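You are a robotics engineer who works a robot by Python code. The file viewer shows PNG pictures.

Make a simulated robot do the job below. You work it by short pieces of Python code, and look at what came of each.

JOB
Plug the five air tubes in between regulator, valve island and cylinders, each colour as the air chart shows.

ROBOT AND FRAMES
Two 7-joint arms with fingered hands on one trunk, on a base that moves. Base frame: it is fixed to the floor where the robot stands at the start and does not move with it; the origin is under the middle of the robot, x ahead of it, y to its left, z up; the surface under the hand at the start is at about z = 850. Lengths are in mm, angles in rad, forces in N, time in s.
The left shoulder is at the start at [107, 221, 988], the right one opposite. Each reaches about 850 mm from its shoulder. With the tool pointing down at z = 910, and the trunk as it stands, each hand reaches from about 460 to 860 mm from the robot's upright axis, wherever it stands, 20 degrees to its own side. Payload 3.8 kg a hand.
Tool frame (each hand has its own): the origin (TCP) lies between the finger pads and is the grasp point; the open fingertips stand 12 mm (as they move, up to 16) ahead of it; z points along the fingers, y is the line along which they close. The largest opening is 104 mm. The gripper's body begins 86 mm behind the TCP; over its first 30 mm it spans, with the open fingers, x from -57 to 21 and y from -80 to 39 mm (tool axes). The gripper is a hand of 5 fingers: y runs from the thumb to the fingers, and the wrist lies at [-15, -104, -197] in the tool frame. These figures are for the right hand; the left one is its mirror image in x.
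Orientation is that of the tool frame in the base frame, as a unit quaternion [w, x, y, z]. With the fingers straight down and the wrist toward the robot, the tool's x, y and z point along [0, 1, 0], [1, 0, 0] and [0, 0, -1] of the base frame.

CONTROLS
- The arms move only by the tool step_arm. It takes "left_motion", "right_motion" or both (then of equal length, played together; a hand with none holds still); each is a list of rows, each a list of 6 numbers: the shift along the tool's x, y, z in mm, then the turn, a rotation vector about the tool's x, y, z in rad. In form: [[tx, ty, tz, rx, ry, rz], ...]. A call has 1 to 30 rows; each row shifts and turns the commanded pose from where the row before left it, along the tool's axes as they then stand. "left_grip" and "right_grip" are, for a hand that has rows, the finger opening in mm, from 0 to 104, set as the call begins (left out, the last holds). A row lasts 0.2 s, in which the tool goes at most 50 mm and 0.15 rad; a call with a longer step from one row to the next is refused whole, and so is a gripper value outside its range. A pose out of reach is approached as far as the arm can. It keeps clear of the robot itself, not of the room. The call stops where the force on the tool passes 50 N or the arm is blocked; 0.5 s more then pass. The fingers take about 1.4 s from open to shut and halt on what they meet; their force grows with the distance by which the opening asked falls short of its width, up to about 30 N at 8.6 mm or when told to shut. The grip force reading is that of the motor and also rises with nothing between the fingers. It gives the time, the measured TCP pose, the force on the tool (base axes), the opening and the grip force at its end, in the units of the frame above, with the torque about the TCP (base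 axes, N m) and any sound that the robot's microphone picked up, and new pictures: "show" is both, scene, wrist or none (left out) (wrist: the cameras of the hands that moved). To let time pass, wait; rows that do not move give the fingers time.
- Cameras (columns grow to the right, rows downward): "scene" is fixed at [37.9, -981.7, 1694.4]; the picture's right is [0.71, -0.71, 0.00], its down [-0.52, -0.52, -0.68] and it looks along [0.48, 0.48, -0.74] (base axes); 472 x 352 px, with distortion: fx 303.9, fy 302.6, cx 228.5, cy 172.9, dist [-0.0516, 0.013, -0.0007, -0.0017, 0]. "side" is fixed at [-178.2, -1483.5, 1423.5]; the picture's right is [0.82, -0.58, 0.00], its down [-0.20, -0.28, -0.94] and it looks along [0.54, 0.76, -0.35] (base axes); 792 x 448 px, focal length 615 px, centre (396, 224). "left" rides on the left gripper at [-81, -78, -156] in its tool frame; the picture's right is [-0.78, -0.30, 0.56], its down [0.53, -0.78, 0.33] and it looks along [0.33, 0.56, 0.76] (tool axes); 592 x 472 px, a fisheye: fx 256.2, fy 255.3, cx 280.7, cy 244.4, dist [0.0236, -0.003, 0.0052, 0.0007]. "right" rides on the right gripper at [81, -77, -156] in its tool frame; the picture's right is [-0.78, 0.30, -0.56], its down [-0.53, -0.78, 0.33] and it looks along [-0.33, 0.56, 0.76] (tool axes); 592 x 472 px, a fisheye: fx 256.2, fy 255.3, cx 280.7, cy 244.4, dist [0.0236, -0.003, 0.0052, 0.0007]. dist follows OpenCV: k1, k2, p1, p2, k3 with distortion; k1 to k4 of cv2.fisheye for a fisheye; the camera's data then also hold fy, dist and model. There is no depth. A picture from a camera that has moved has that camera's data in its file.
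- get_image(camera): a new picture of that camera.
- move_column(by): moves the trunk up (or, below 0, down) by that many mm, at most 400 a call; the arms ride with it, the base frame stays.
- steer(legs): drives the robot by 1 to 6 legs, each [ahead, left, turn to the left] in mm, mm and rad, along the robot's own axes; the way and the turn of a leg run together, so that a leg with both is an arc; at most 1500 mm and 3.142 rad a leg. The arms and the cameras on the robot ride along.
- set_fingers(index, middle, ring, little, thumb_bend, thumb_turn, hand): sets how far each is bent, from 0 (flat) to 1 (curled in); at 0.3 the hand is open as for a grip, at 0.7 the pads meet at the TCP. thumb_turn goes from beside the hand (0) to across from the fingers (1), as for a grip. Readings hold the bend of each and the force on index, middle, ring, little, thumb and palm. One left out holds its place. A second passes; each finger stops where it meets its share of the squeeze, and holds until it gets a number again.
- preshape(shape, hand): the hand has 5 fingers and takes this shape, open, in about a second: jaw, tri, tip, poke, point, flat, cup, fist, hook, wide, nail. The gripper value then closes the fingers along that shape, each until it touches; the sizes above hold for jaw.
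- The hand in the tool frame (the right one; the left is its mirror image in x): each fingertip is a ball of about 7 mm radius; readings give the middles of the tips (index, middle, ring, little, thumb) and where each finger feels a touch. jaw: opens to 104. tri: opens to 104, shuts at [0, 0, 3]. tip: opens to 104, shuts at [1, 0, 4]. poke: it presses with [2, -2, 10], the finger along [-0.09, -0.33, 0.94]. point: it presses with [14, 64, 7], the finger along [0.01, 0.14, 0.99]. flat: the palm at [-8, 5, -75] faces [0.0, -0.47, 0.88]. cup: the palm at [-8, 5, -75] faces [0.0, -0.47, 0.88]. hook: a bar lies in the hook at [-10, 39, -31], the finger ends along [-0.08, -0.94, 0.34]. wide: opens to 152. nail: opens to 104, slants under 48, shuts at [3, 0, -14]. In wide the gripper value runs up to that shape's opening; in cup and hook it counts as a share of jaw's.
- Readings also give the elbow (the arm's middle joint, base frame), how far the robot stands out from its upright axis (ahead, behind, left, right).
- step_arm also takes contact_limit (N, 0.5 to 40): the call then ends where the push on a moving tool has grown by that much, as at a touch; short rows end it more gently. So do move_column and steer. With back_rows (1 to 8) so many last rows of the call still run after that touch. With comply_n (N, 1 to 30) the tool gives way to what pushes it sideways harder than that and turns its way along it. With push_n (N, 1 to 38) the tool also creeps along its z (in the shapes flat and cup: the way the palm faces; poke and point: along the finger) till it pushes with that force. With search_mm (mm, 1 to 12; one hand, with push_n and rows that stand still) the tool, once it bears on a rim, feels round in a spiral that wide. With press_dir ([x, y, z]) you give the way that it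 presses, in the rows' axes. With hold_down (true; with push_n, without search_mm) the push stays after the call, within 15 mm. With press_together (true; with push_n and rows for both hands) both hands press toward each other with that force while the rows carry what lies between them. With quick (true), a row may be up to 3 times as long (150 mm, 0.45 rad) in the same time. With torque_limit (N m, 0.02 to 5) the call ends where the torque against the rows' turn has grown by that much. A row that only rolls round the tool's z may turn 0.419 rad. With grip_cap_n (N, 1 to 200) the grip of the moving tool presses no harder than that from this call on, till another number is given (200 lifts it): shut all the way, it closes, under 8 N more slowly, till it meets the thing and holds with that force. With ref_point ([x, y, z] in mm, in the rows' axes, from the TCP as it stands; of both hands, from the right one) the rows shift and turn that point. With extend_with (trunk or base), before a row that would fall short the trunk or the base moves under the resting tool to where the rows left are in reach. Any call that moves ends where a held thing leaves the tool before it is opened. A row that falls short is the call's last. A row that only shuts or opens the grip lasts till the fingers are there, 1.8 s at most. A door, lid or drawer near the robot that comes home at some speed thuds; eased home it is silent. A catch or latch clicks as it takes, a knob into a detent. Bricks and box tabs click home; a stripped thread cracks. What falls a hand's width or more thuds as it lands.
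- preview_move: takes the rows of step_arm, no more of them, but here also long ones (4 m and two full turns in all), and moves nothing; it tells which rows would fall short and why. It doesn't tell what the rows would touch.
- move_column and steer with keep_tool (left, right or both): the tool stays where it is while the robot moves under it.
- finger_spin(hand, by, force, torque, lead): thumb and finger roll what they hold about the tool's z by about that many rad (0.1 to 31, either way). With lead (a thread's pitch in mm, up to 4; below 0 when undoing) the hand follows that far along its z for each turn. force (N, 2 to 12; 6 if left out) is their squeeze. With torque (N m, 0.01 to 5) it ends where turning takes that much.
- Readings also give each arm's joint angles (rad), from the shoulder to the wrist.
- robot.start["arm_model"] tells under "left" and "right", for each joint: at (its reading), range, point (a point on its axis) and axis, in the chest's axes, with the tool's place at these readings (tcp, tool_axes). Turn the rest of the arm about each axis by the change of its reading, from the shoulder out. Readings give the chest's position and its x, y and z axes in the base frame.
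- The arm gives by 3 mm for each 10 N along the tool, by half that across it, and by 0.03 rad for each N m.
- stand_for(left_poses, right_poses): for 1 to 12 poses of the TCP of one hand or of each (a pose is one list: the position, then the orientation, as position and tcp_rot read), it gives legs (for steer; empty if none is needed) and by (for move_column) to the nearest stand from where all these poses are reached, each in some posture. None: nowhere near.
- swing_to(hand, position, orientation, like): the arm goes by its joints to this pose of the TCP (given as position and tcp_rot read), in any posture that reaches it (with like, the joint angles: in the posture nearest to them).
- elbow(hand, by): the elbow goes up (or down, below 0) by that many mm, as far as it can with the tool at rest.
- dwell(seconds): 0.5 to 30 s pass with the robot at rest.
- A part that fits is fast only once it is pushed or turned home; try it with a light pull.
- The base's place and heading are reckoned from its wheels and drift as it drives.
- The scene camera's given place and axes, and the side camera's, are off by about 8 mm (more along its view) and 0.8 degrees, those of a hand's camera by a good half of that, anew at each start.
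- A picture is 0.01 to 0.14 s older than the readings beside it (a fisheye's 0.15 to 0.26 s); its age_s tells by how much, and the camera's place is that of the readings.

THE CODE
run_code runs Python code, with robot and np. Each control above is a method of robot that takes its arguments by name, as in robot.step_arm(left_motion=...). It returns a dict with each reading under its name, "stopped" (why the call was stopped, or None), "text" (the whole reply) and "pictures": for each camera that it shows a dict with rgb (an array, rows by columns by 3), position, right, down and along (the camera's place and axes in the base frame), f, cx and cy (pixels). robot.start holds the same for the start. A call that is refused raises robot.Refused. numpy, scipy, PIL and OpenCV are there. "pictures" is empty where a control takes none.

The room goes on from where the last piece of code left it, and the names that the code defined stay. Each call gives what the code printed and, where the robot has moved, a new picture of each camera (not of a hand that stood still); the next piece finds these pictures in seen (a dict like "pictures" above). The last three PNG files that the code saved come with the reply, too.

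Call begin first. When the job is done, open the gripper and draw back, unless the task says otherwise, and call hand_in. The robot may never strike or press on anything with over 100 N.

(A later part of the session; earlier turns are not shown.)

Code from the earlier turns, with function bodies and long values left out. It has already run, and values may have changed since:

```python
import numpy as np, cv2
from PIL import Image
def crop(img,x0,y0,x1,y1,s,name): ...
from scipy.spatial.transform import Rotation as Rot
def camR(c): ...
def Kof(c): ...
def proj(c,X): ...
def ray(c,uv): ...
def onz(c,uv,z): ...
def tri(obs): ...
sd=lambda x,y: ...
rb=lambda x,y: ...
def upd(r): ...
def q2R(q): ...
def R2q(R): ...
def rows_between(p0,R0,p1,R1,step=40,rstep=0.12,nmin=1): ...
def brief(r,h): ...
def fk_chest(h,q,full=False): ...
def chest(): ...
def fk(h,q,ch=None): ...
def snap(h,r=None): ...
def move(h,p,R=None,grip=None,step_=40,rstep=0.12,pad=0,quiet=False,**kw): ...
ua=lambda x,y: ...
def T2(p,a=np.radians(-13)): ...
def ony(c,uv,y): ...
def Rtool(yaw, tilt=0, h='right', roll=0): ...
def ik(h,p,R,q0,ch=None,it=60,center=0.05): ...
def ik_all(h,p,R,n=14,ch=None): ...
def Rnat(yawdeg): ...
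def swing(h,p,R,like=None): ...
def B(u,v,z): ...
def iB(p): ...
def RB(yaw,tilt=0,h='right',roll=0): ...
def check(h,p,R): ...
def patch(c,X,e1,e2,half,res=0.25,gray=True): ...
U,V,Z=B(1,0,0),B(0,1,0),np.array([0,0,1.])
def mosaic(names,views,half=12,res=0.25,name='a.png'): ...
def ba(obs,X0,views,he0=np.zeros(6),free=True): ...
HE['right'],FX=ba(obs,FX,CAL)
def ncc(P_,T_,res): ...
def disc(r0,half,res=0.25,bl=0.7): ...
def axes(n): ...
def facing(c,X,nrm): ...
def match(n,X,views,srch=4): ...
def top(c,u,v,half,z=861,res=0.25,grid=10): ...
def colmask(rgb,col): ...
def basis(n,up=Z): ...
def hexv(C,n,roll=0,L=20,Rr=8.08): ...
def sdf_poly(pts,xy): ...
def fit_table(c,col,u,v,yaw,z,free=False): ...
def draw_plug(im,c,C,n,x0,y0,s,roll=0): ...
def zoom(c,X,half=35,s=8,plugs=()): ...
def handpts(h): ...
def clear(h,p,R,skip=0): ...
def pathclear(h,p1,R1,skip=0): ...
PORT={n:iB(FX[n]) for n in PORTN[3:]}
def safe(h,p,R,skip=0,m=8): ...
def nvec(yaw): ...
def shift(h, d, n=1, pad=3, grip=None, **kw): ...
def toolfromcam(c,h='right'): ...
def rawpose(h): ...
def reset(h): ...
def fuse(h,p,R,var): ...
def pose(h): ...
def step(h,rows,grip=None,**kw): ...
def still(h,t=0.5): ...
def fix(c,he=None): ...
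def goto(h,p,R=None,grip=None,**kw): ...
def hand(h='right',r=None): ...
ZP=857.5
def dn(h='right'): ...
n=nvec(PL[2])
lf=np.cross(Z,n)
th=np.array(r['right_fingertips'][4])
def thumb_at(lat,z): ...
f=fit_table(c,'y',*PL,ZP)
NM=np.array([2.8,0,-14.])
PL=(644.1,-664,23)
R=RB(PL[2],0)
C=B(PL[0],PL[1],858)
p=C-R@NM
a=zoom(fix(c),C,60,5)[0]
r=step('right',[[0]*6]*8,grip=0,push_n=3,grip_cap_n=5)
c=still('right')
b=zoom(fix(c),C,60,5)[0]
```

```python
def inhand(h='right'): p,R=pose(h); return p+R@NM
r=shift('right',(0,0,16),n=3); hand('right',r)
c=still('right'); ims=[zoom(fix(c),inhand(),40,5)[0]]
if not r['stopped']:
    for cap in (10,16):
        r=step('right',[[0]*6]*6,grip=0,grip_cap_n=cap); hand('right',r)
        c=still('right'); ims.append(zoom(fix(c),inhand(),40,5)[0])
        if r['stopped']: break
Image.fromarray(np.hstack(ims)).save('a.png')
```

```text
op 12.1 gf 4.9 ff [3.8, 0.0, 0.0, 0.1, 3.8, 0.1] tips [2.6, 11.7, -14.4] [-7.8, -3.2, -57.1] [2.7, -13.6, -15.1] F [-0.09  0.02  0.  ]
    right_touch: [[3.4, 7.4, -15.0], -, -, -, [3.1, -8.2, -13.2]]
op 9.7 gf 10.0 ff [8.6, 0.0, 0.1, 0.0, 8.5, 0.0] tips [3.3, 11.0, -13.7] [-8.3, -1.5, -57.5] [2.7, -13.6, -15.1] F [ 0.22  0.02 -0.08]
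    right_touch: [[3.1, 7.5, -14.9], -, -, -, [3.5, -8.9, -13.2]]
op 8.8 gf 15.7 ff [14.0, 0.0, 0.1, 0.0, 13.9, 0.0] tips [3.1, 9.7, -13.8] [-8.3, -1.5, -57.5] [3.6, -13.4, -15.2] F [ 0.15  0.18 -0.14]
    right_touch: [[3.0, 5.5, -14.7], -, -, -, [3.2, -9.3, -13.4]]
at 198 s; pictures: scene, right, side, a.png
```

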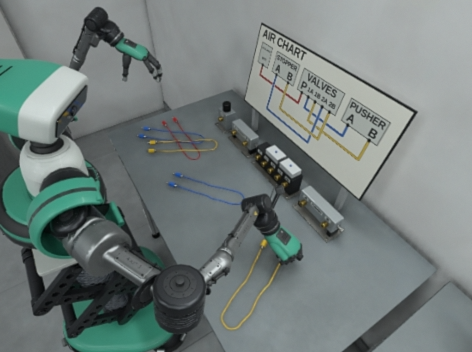

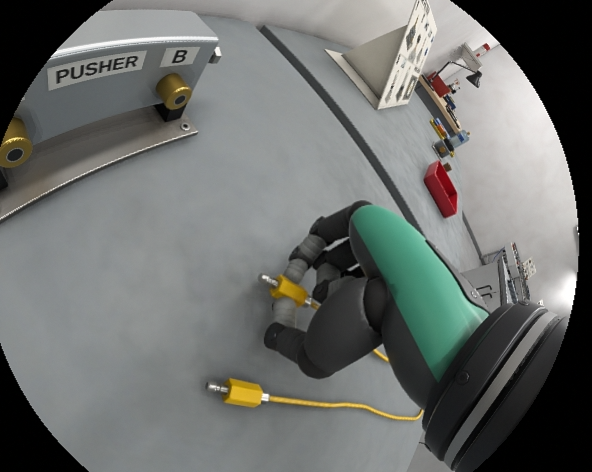

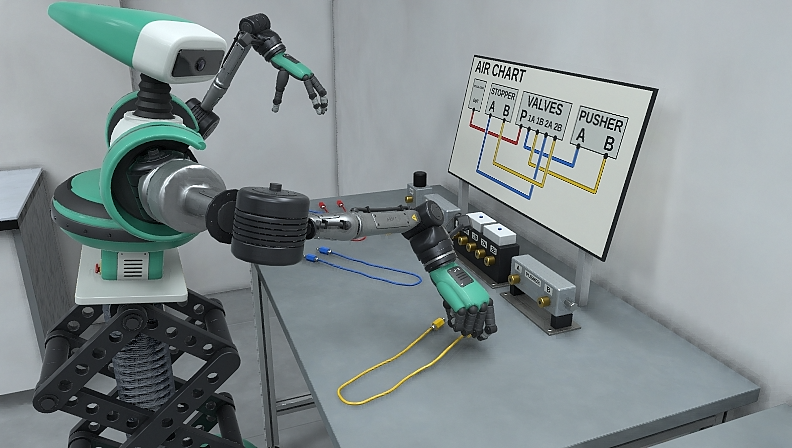

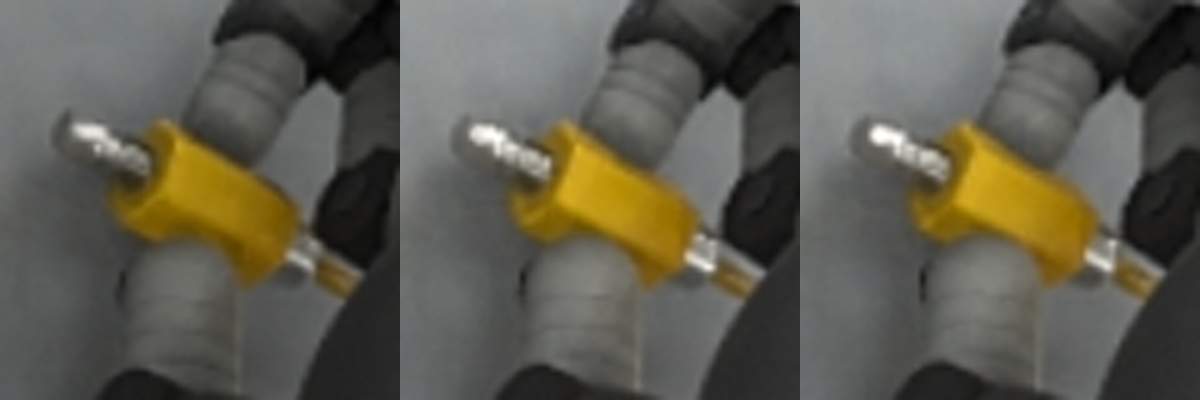

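```python
r=step('right',[[0]*6]*6,grip=0,grip_cap_n=23); hand('right',r)
c=still('right'); ims=[zoom(fix(c),inhand(),40,7)[0]]
def tcp_for(C,R,m=None): return C-R@(NM if m is None else m)
R=RB(0,0,roll=20); C=B(786.6-23-45,PORT['pB'][1],900.7)
goto('right',tcp_for(B(660,-662,900),RB(15,0)),RB(15,0),step_=15,rstep=.06)
safe('right',tcp_for(C,R),R,skip=3); r=goto('right',tcp_for(C,R),R,step_=15,rstep=.06); hand('right',r)
c=still('right'); ims.append(zoom(fix(c),inhand(),40,7,[(inhand(),pose('right')[1][:,0],np.pi/6-np.radians(-20))])[0])
Image.fromarray(np.hstack(ims)).save('a.png')
```

```text
op 7.7 gf 23.0 ff [19.0, 0.0, 0.0, 0.0, 19.0, 0.1] tips [3.1, 9.7, -13.8] [-8.3, -1.5, -57.5] [2.3, -13.2, -15.0] F [-0.07 -0.3  -0.14]
    right_touch: [[2.9, 6.7, -14.2], -, -, -, [2.8, -9.2, -14.3]]
goto t 200.5 uvz [ 657.02 -662.53  885.84] err [-0.27  0.2  -0.16] rerr 0.001 F [-0.2  -0.31 -0.11] op 7.7 stop: None
goto t 202.6 uvz [ 715.96 -655.78  887.63] err [ 0.16 -0.27  0.09] rerr 0.001 F [-0.22  0.02 -0.12] op 7.6 stop: None
op 7.6 gf 23.1 ff [20.1, 0.0, 0.0, 0.0, 19.8, 0.0] tips [3.1, 9.7, -13.8] [-8.3, -1.5, -57.5] [3.8, -12.9, -16.6] F [-0.22  0.02 -0.12]
    right_touch: [[3.4, 5.7, -14.3], -, -, -, [2.7, -7.7, -13.8]]
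at 203 s; pictures: scene, right, side, a.png
```

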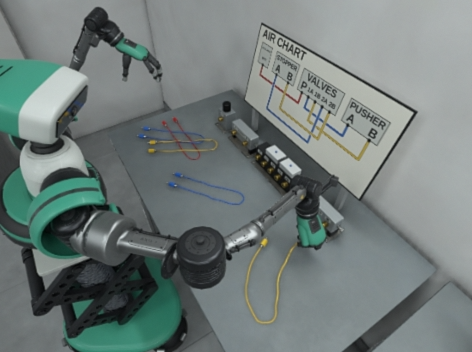

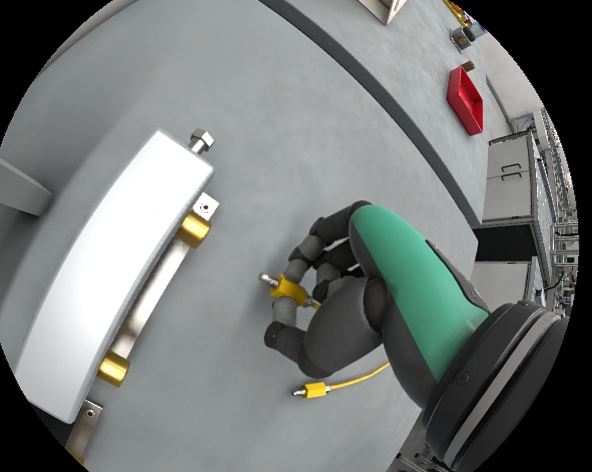

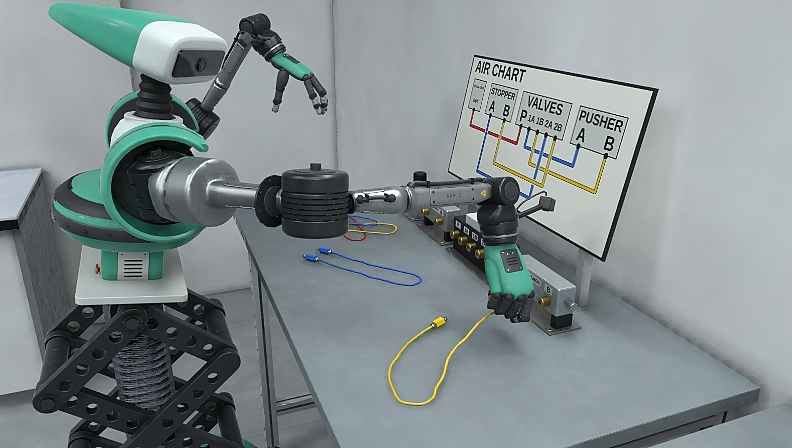

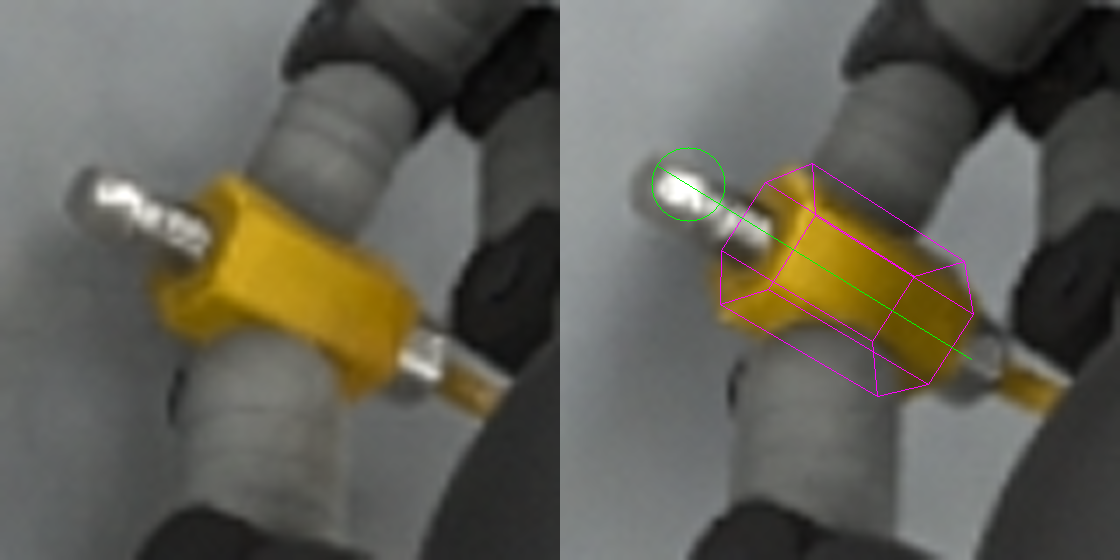

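```python
def tool_ray(c,uv):
    cf=fix(c); R=c['eR']; return R.T@(cf['position']-c['ep']),R.T@ray(cf,uv)
def on_y(c,uv,y):
    o,d=tool_ray(c,uv); return o+d*(y-o[1])/d[1]
im,(x0,y0,s)=zoom(fix(c),inhand(),40,7)
zp=lambda x,y:((x+.5)/s-.5+x0,(y+.5)/s-.5+y0)
for y in(-1,-1.6,-2.2): print(y,on_y(c,zp(111,195),y),on_y(c,zp(405,365),y))
print(match('psR',FX['psR'],[c]),proj(fix(c),FX['psR']),match('psL',FX['psL'],[c]),proj(fix(c),FX['psL']))
def draw_port(im,c,P3,x0,y0,s):
    t=np.linspace(0,2*np.pi,40)
    for du,rr in((0,9),(0,3.8),(15.8,9)):
        pts=proj(c,[B(P3[0]+du,P3[1]+rr*np.cos(a),P3[2]+rr*np.sin(a)) for a in t]); cv2.polylines(im,[np.round((pts-[x0,y0]+.5)*s-.5).astype(np.int32)],True,(255,0,0),1)
cf=fix(c); im,o=zoom(cf,B(770,PORT['pB'][1],900.7),60,8); draw_port(im,cf,PORT['pB'],*o); Image.fromarray(im).save('a.png')
```

```text
-1 [ 22.74  -1.   -12.3 ] [-13.63  -1.   -14.07]
-1.6 [ 23.24  -1.6  -13.46] [-12.82  -1.6  -15.22]
-2.2 [ 23.75  -2.2  -14.62] [-12.01  -2.2  -16.37]
{0: array([205.43, 206.84])} [[205.07 208.09]] {} [[109.67 371.69]]
at 203 s; pictures: a.png
```

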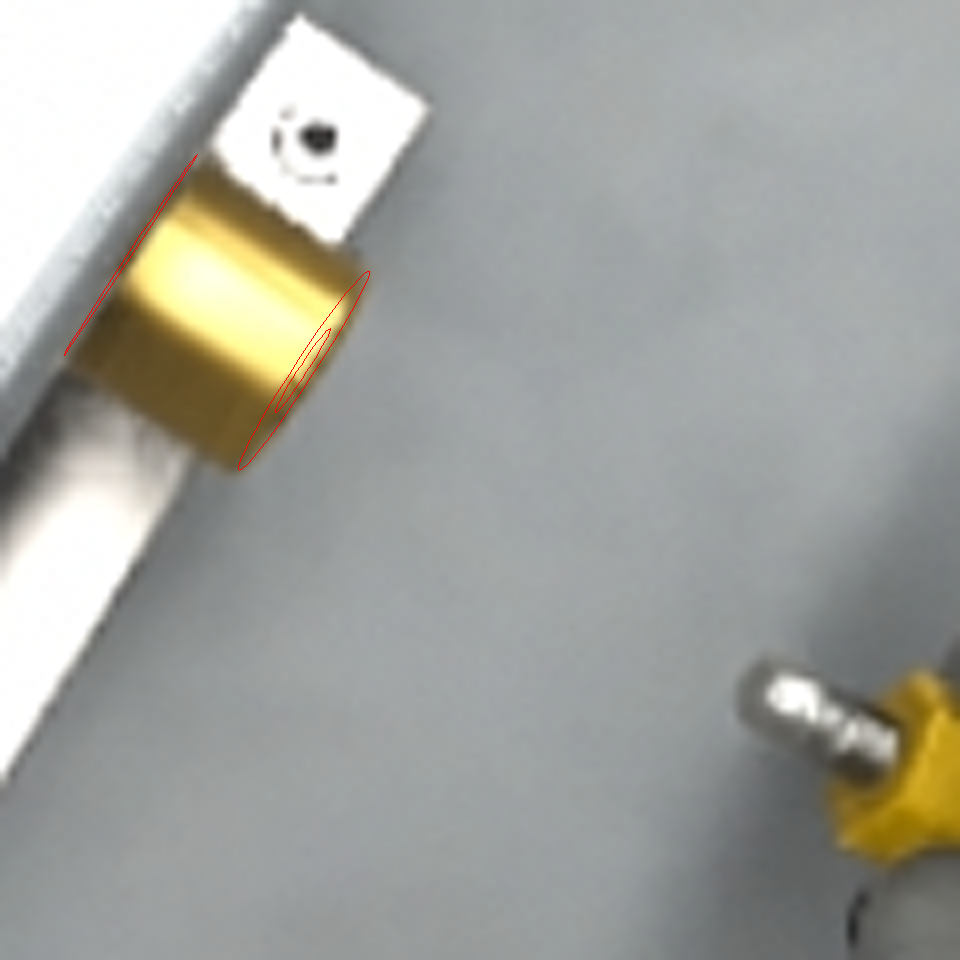

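```python
def align(ax,roll):
    R0=RB(0,0,roll=roll); a=np.array(ax,float); a/=np.linalg.norm(a); w=np.cross(a,[1,0,0])
    return R0@Rot.from_rotvec(w).as_matrix()
NOSE=np.array([23.2,-1.6,-13.5]); AX=np.array([1,0,.03])
def nose_uvz(h='right'): p,R=pose(h); return iB(p+R@NOSE)
R=align(AX,20); Pt=PORT['pB']
goto('right',B(Pt[0]-4-10,Pt[1],Pt[2])-R@NOSE,R,step_=12)
c=still('right'); print(nose_uvz()); cf=fix(c); a,o=zoom(cf,B(775,Pt[1],Pt[2]),50,6); draw_port(a,cf,Pt,*o)
r=goto('right',B(Pt[0]+8,Pt[1],Pt[2])-R@NOSE,R,step_=1.5,contact_limit=4); hand('right',r)
c=still('right'); print(nose_uvz()); cf=fix(c); b,o=zoom(cf,B(775,Pt[1],Pt[2]),50,6); draw_port(b,cf,Pt,*o)
Image.fromarray(np.hstack([a,b])).save('a.png')
```

```text
goto t 204.4 uvz [ 749.64 -657.23  886.4 ] err [-0.17 -0.28 -0.42] rerr 0.001 F [-0.04  0.18 -0.19] op 7.5 stop: None
[ 772.34 -660.19  899.89]
goto t 207.8 uvz [ 763.69 -658.97  885.3 ] err [-8.12 -2.02 -1.52] rerr 0.005 F [-2.66  0.4  -0.3 ] op 7.4 stop: stopped in row 12 (right hand): the force on the tool changed by as much as was asked; the commanded pose now lies on the row's line, as far along as the tool got
op 7.4 gf 22.5 ff [19.8, 0.0, 0.1, 0.0, 19.0, 0.1] tips [3.1, 9.7, -13.8] [-8.3, -1.5, -57.5] [3.4, -12.8, -15.0] F [-2.66  0.4  -0.3 ]
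    right_touch: [[3.2, 5.8, -14.9], -, -, -, [2.0, -8.5, -13.5]]
    stopped in row 12 (right hand): the force on the tool changed by as much as was asked; the commanded pose now lies on the row's line, as far along as the tool got
[ 786.54 -661.31  898.94]
at 208 s; pictures: scene, right, side, a.png
```

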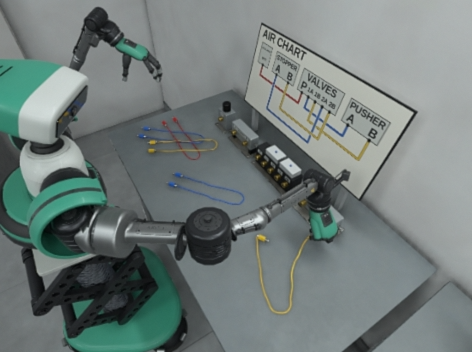

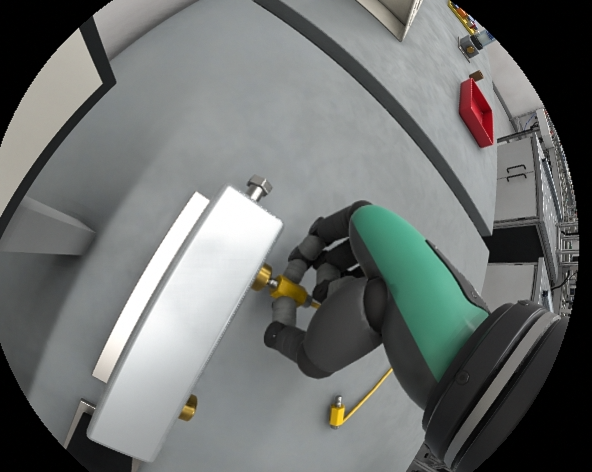

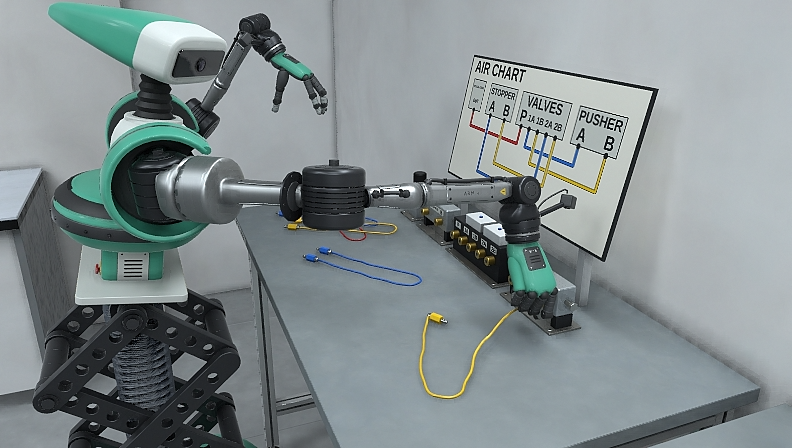

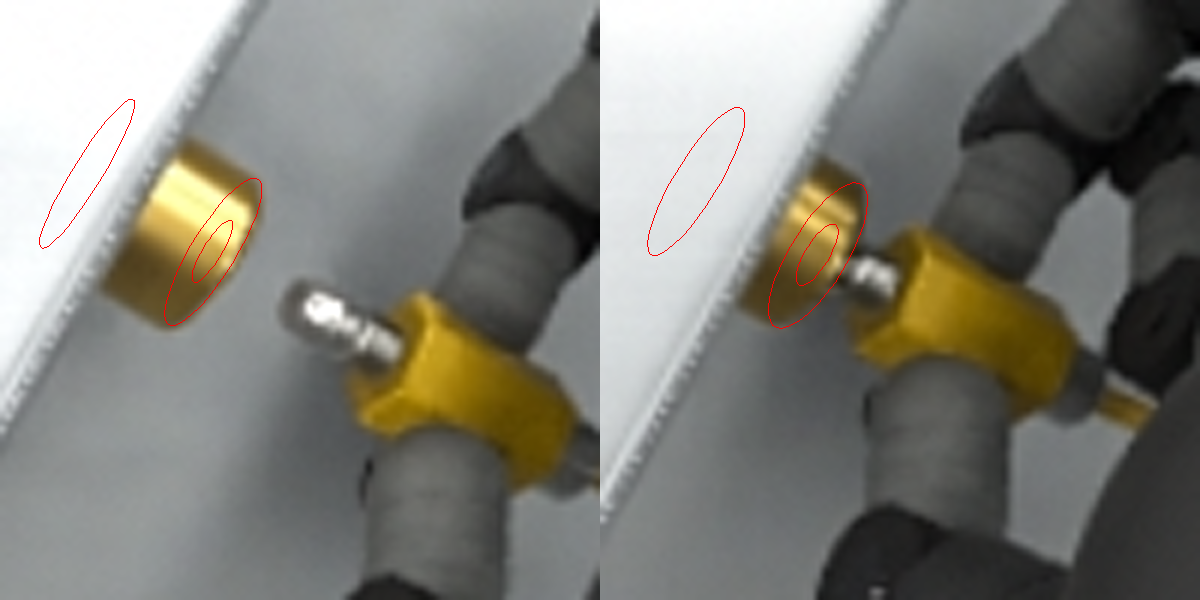

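```python
def extra(r): return [l for l in r['text'].split('\n') if not any(l.startswith(k) for k in('left','right','clock','trunk travel','robot x','stands out','chest'))]
def creep(h,d,n,flim=16):
    for i in range(n):
        r=shift(h,d,pad=3); Fm=iB(r[h+'_mean force'])
        print(iB(rawpose(h)[0]+rawpose(h)[1]@NOSE),'F',Fm,'T',iB(r[h+'_wrist_torque']),'op',r[h+'_opening'],r[h+'_fingertips'][0],r[h+'_fingertips'][4],extra(r))
        if r['stopped'] or np.linalg.norm(Fm)>flim: break
    return r
r=creep('right',(1.5,0,0),6,12)
c=still('right'); cf=fix(c); b,o=zoom(cf,B(775,Pt[1],Pt[2]),50,6); draw_port(b,cf,Pt,*o); Image.fromarray(b).save('a.png')
```

```text
[ 787.06 -661.99  899.7 ] F [-4.48 -0.52 -1.1 ] T [ 0.   -0.02 -0.02] op 7.4 [3.1, 9.7, -13.8] [3.4, -12.8, -15.0] []
[ 789.15 -662.11  899.5 ] F [-3.9  -0.05 -1.05] T [ 0.04 -0.04  0.01] op 7.5 [3.1, 9.7, -13.8] [3.4, -12.8, -15.0] []
[ 789.66 -662.14  899.69] F [-6.81  0.3  -1.26] T [ 0.03 -0.04 -0.02] op 7.5 [3.1, 9.7, -13.8] [2.5, -13.2, -14.7] []
[ 789.34 -662.11  900.59] F [-8.24  0.35 -1.2 ] T [ 0.   -0.1  -0.06] op 7.5 [3.1, 9.7, -13.8] [2.5, -13.2, -14.7] []
[ 791.39 -662.96  900.59] F [-11.17   0.37  -1.  ] T [-0.01 -0.16 -0.06] op 7.5 [3.1, 9.7, -13.8] [2.5, -13.2, -14.7] []
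[ 791.69 -662.04  900.11] F [-13.52   0.55  -1.9 ] T [-0.02 -0.18 -0.09] op 7.5 [3.1, 9.7, -13.8] [1.5, -13.1, -15.0] []
at 214 s; pictures: scene, right, side, a.png
```

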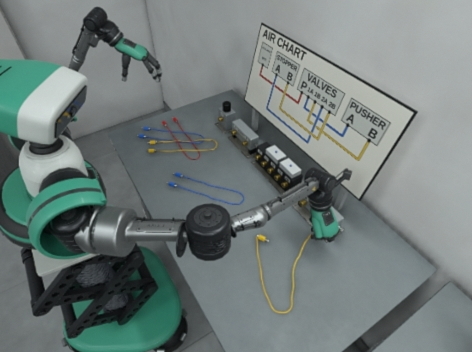

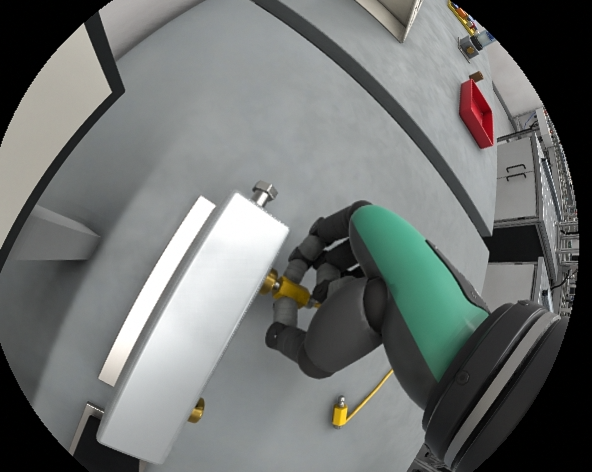

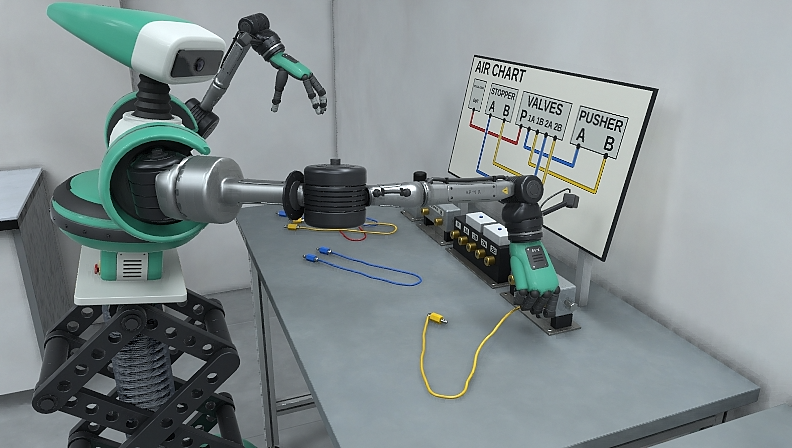

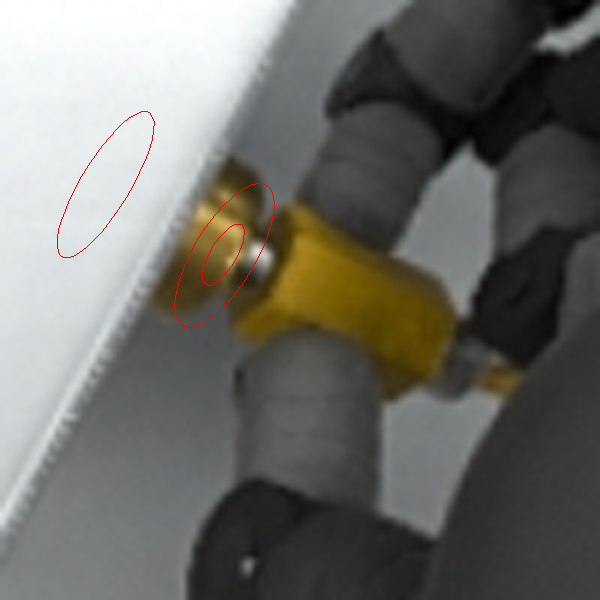

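```python
r=creep('right',(1.5,0,0),5,21)
c=still('right'); cf=fix(c); b,o=zoom(cf,B(775,Pt[1],Pt[2]),50,6); draw_port(b,cf,Pt,*o); Image.fromarray(b).save('a.png')
```

```text
[ 792.59 -661.97  900.25] F [-16.36   2.95  -0.82] T [-0.05 -0.22 -0.05] op 7.5 [3.1, 9.7, -13.8] [2.1, -13.0, -14.9] []
[ 794.36 -661.81  899.69] F [-16.83   3.07  -1.09] T [-0.05 -0.19 -0.14] op 7.2 [3.1, 9.7, -13.8] [-0.3, -14.6, -15.1] []
[ 795.45 -661.28  900.58] F [-16.02   2.33  -0.47] T [-0.01 -0.22 -0.11] op 7.2 [3.1, 9.7, -13.8] [-0.8, -12.9, -15.3] []
[ 795.69 -660.64  899.91] F [-18.03   2.01  -1.7 ] T [-0.07 -0.21 -0.15] op 7.2 [3.1, 9.7, -13.8] [-0.8, -12.9, -15.3] []
[ 796.99 -660.31  900.04] F [-19.65   3.35  -1.35] T [-0.02 -0.26 -0.15] op 6.8 [3.1, 9.7, -13.8] [-2.5, -13.4, -15.0] []
at 220 s; pictures: scene, right, side, a.png
```

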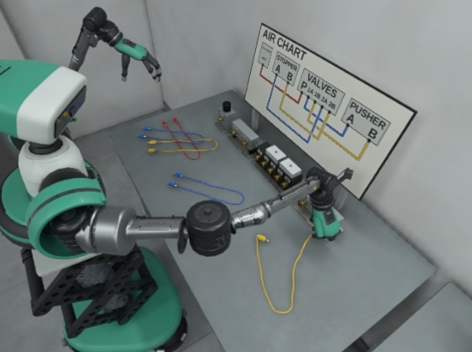

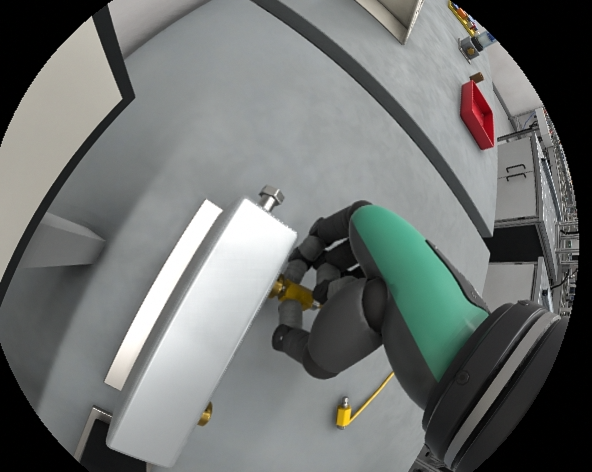

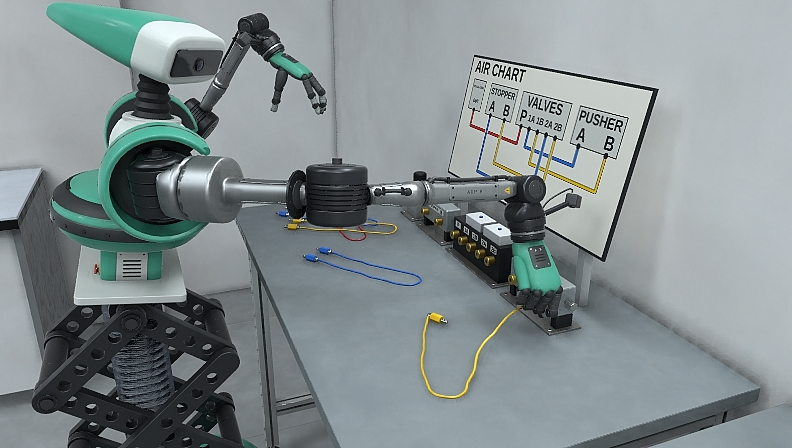

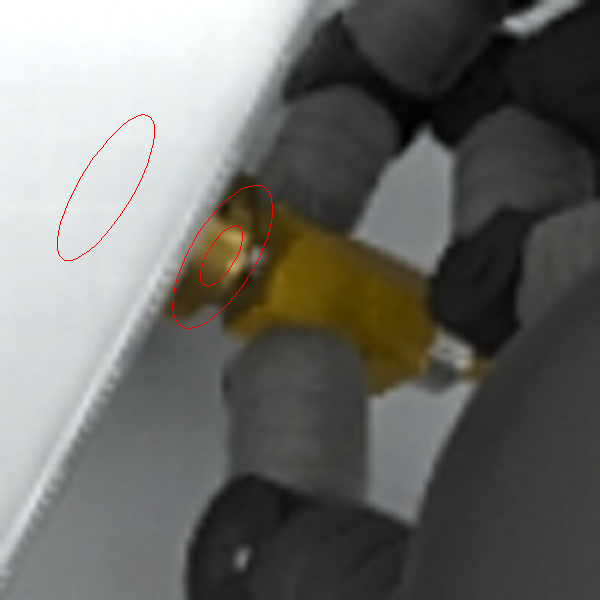

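```python
print(r['text'])
r=creep('right',(-2,0,0),4,30)
c=still('right'); cf=fix(c); b,o=zoom(cf,B(775,Pt[1],Pt[2]),50,6); draw_port(b,cf,Pt,*o); Image.fromarray(b).save('a.png')
```

```text
clock: 219.0
left_position: [511.0, -87.7, 1149.8]
left_tcp_rot: [0.001, 0.931, 0.364, 0.001]
left_wrist_force: [0.4, 1.0, 0.2]
left_mean force: [-0.16, -0.11, 0.3]
left_wrist_torque: [-0.02, -0.02, 0.01]
left_opening: 104.1
left_grip_force: 0.0
left_shape: jaw
left_bend: [0.3, 0.3, 0.3, 0.3, 0.3, 0.97]
left_finger forces: [0.1, 0.0, 0.1, 0.1, 0.0, 0.1]
left_fingertips: [[-5.9, 58.1, 2.7], [11.0, 58.5, 4.7], [27.1, 59.6, 0.4], [42.6, 56.4, -18.4], [0.2, -58.6, 1.5]]
left_joint angles: [1.244, 1.171, -0.241, 2.096, 1.702, -1.785, 0.23]
left_elbow: [342.3, 180.5, 1097.4]
right_position: [601.6, -817.9, 886.2]
right_tcp_rot: [-0.169, 0.978, -0.12, 0.034]
right_wrist_force: [-17.8, 7.7, -1.3]
right_mean force: [-18.34, 7.8, -1.35]
right_wrist_torque: [-0.08, -0.25, -0.15]
right_opening: 6.8
right_grip_force: 22.5
right_shape: nail
right_bend: [0.75, 1.0, 1.0, 1.0, 0.5, 1.0]
right_finger forces: [18.1, 0.0, 0.0, 0.0, 21.2, 0.0]
right_fingertips: [[3.1, 9.7, -13.8], [-8.3, -1.5, -57.5], [-24.9, -5.7, -65.9], [-37.7, -4.5, -69.4], [-2.5, -13.4, -15.0]]
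right_touch: [[3.4, 6.2, -15.4], -, -, -, [-1.7, -8.4, -15.4]]
right_joint angles: [1.784, 0.7, -1.789, 0.752, 1.431, -1.475, 1.676]
right_elbow: [276.0, -698.0, 1131.7]
right joints allow a turn about the tool's z of: [0.175, -2.094]
trunk travel left (down, up): [-207.0, 249.0]
robot x, y, heading: [66.1, -256.9, -0.22]
stands out: [668.0, 380.0, 566.0, 504.0]
chest position: [80.8, -258.6, 1133.5]
chest axes: [[0.9639, -0.2125, -0.1602], [0.2152, 0.9766, -0.0003], [0.1565, -0.0342, 0.9871]]
[ 796.71 -660.23  900.01] F [-16.4    3.23  -1.51] T [-0.04 -0.18 -0.12] op 6.8 [3.1, 9.7, -13.8] [-2.5, -13.4, -15.0] []
[ 795.6  -661.62  900.51] F [-11.25   0.78  -1.65] T [-0.02 -0.12 -0.09] op 7.0 [3.1, 9.7, -13.8] [-1.1, -13.2, -14.6] []
[ 795.1  -661.62  900.5 ] F [-7.24  1.04 -1.78] T [-0.07 -0.06 -0.08] op 7.0 [3.1, 9.7, -13.8] [-1.1, -13.2, -14.6] []
[ 794.19 -660.36  899.31] F [-3.68  0.63 -1.66] T [ 0.02 -0.03 -0.02] op 7.0 [3.1, 9.7, -13.8] [0.7, -12.9, -15.2] []
at 224 s; pictures: scene, side, a.png
```

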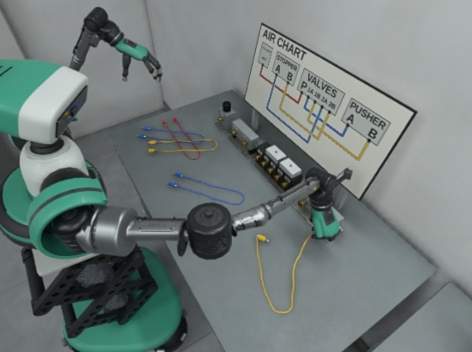

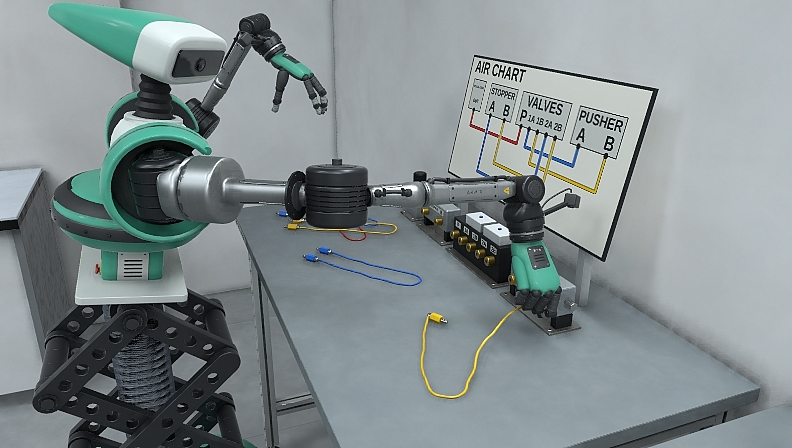

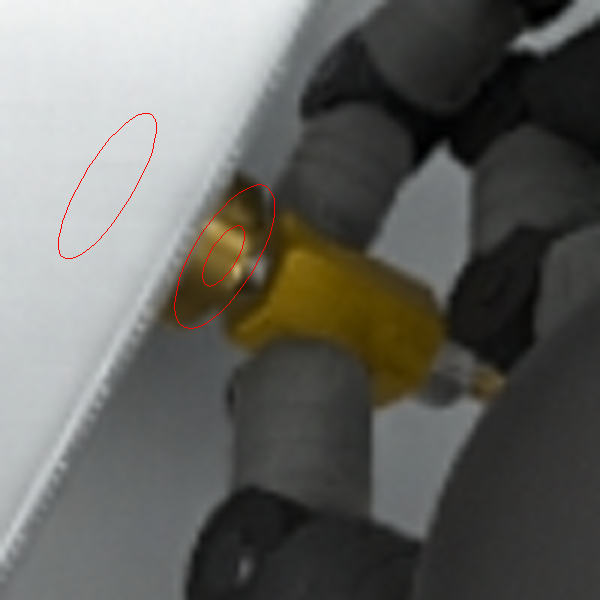

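```python
r=creep('right',(-1.5,0,0),4,5.5)
c=still('right'); cf=fix(c); b,o=zoom(cf,B(775,Pt[1],Pt[2]),50,6); draw_port(b,cf,Pt,*o); Image.fromarray(b).save('a.png')
```

```text
[ 793.97 -660.32  899.31] F [ 1.08  0.26 -1.49] T [ 0.01  0.04 -0.02] op 7.0 [3.1, 9.7, -13.8] [-1.1, -13.4, -14.9] []
[ 792.46 -661.28  900.71] F [ 5.05  0.81 -1.08] T [0.   0.11 0.  ] op 7.0 [3.4, 9.5, -13.8] [0.0, -12.3, -15.9] []
[ 792.02 -661.18  900.71] F [ 6.24  0.6  -1.55] T [ 0.04  0.09 -0.03] op 7.0 [3.4, 9.5, -13.8] [0.0, -12.3, -15.9] []
at 227 s; pictures: scene, side, a.png
```

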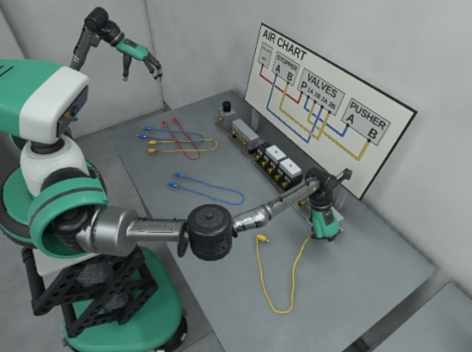

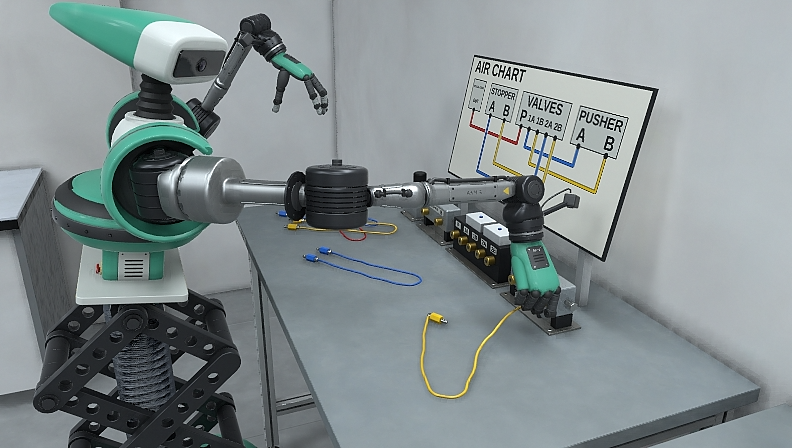

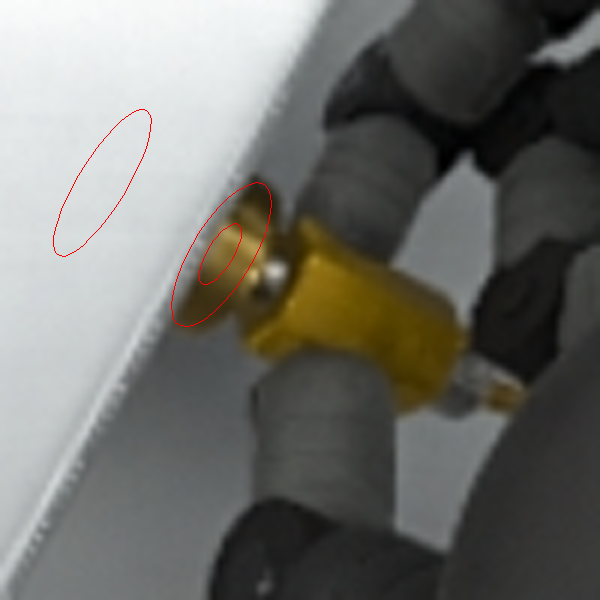

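```python
r=creep('right',(-1.5,0,0),1,9)
c=still('right'); cf=fix(c); a,o=zoom(cf,B(775,Pt[1],Pt[2]),50,6); draw_port(a,cf,Pt,*o)
r=creep('right',(-1.5,0,0),1,9)
c=still('right'); cf=fix(c); b,o=zoom(cf,B(775,Pt[1],Pt[2]),50,6); draw_port(b,cf,Pt,*o); Image.fromarray(np.hstack([a,b])).save('a.png')
```

```text
[ 788.61 -662.35  900.12] F [ 0.56 -0.21 -0.24] T [0.   0.   0.02] op 6.3 [3.4, 9.5, -13.8] [-4.8, -12.0, -15.8] []
[ 787.55 -661.46  900.6 ] F [ 0.03 -0.17 -0.44] T [0.01 0.   0.01] op 6.4 [3.4, 9.5, -13.8] [-3.5, -11.6, -15.7] []
at 230 s; pictures: scene, right, side, a.png
```

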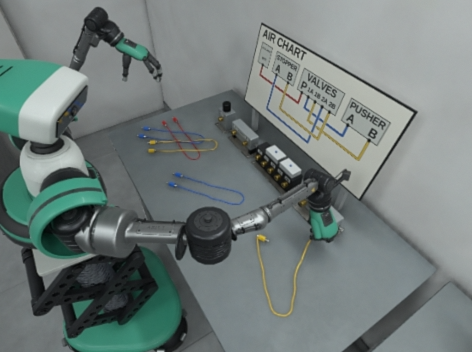

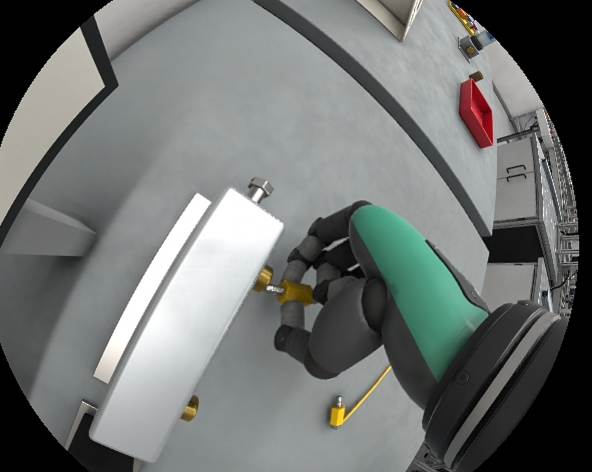

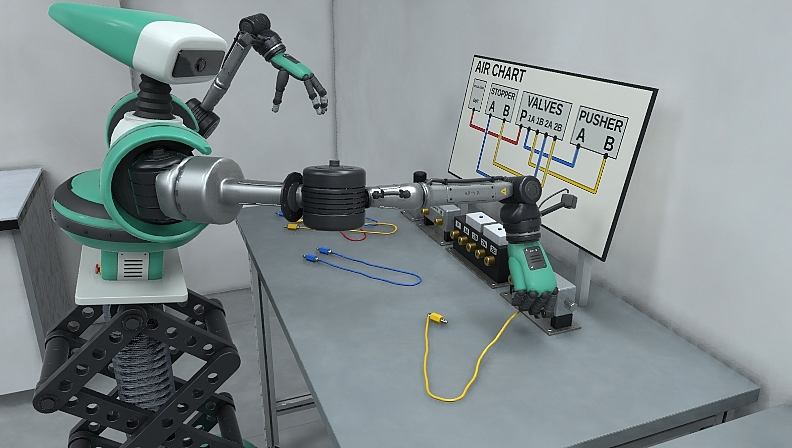

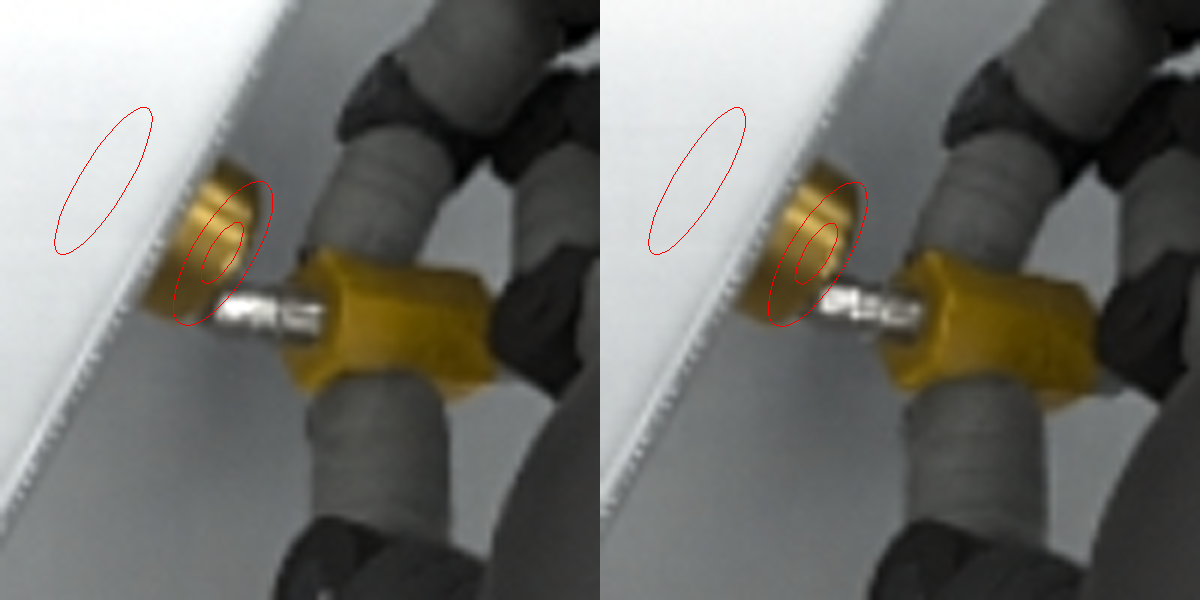

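```python
r=step('right',[[0]*6]*3,grip=0,grip_cap_n=10); hand('right',r)
r=shift('right',(-40,0,0),n=4)
R=RB(-12,0); r=goto('right',tcp_for(B(695,-665,875),R),R,step_=12,rstep=.06); hand('right',r)
r=goto('right',tcp_for(B(695,-665,854),R),R,step_=3,contact_limit=2.5)
r=step('right',[[0]*6]*5,grip=28)
shift('right',(0,0,25),n=3)
goto('right',B(660,-668,885),RB(5,0))
c=still('right'); Image.fromarray(top(c,660,-610,110,z=ZP,res=.3)).save('a.png')
```

```text
op 7.2 gf 10.6 ff [12.4, 0.0, 0.0, 0.1, 12.8, 0.1] tips [3.5, 10.4, -14.5] [-8.3, -1.5, -57.5] [0.8, -12.9, -15.5] F [ 0.1  -0.21 -0.48]
    right_touch: [[3.9, 6.7, -14.2], -, -, -, [0.4, -8.6, -14.6]]
goto t 235.2 uvz [ 692.35 -664.54  861.26] err [ 0.09 -0.12  0.26] rerr 0.002 F [-0.18  0.04 -0.22] op 7.2 stop: None
op 7.2 gf 9.6 ff [10.9, 0.0, 0.1, 0.0, 11.0, 0.0] tips [2.9, 9.4, -13.8] [-8.3, -1.5, -57.5] [-1.2, -12.6, -14.1] F [-0.18  0.04 -0.22]
    right_touch: [[3.0, 5.7, -14.1], -, -, -, [-1.7, -7.9, -14.0]]
goto t 237.6 uvz [ 692.2  -663.91  843.  ] err [-0.06  0.51  3.  ] rerr 0.007 F [-1.09  0.26  0.6 ] op 7.4 stop: stopped in row 9 (right hand): the force on the tool changed by as much as was asked; the commanded pose now lies on the row's line, as far along as the tool got
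goto t 242.5 uvz [ 659.64 -667.99  884.92] err [-0.36  0.01 -0.08] rerr 0.002 F [ 0.06 -0.06 -0.16] op 27.8 stop: None
at 243 s; pictures: scene, right, side, a.png
```

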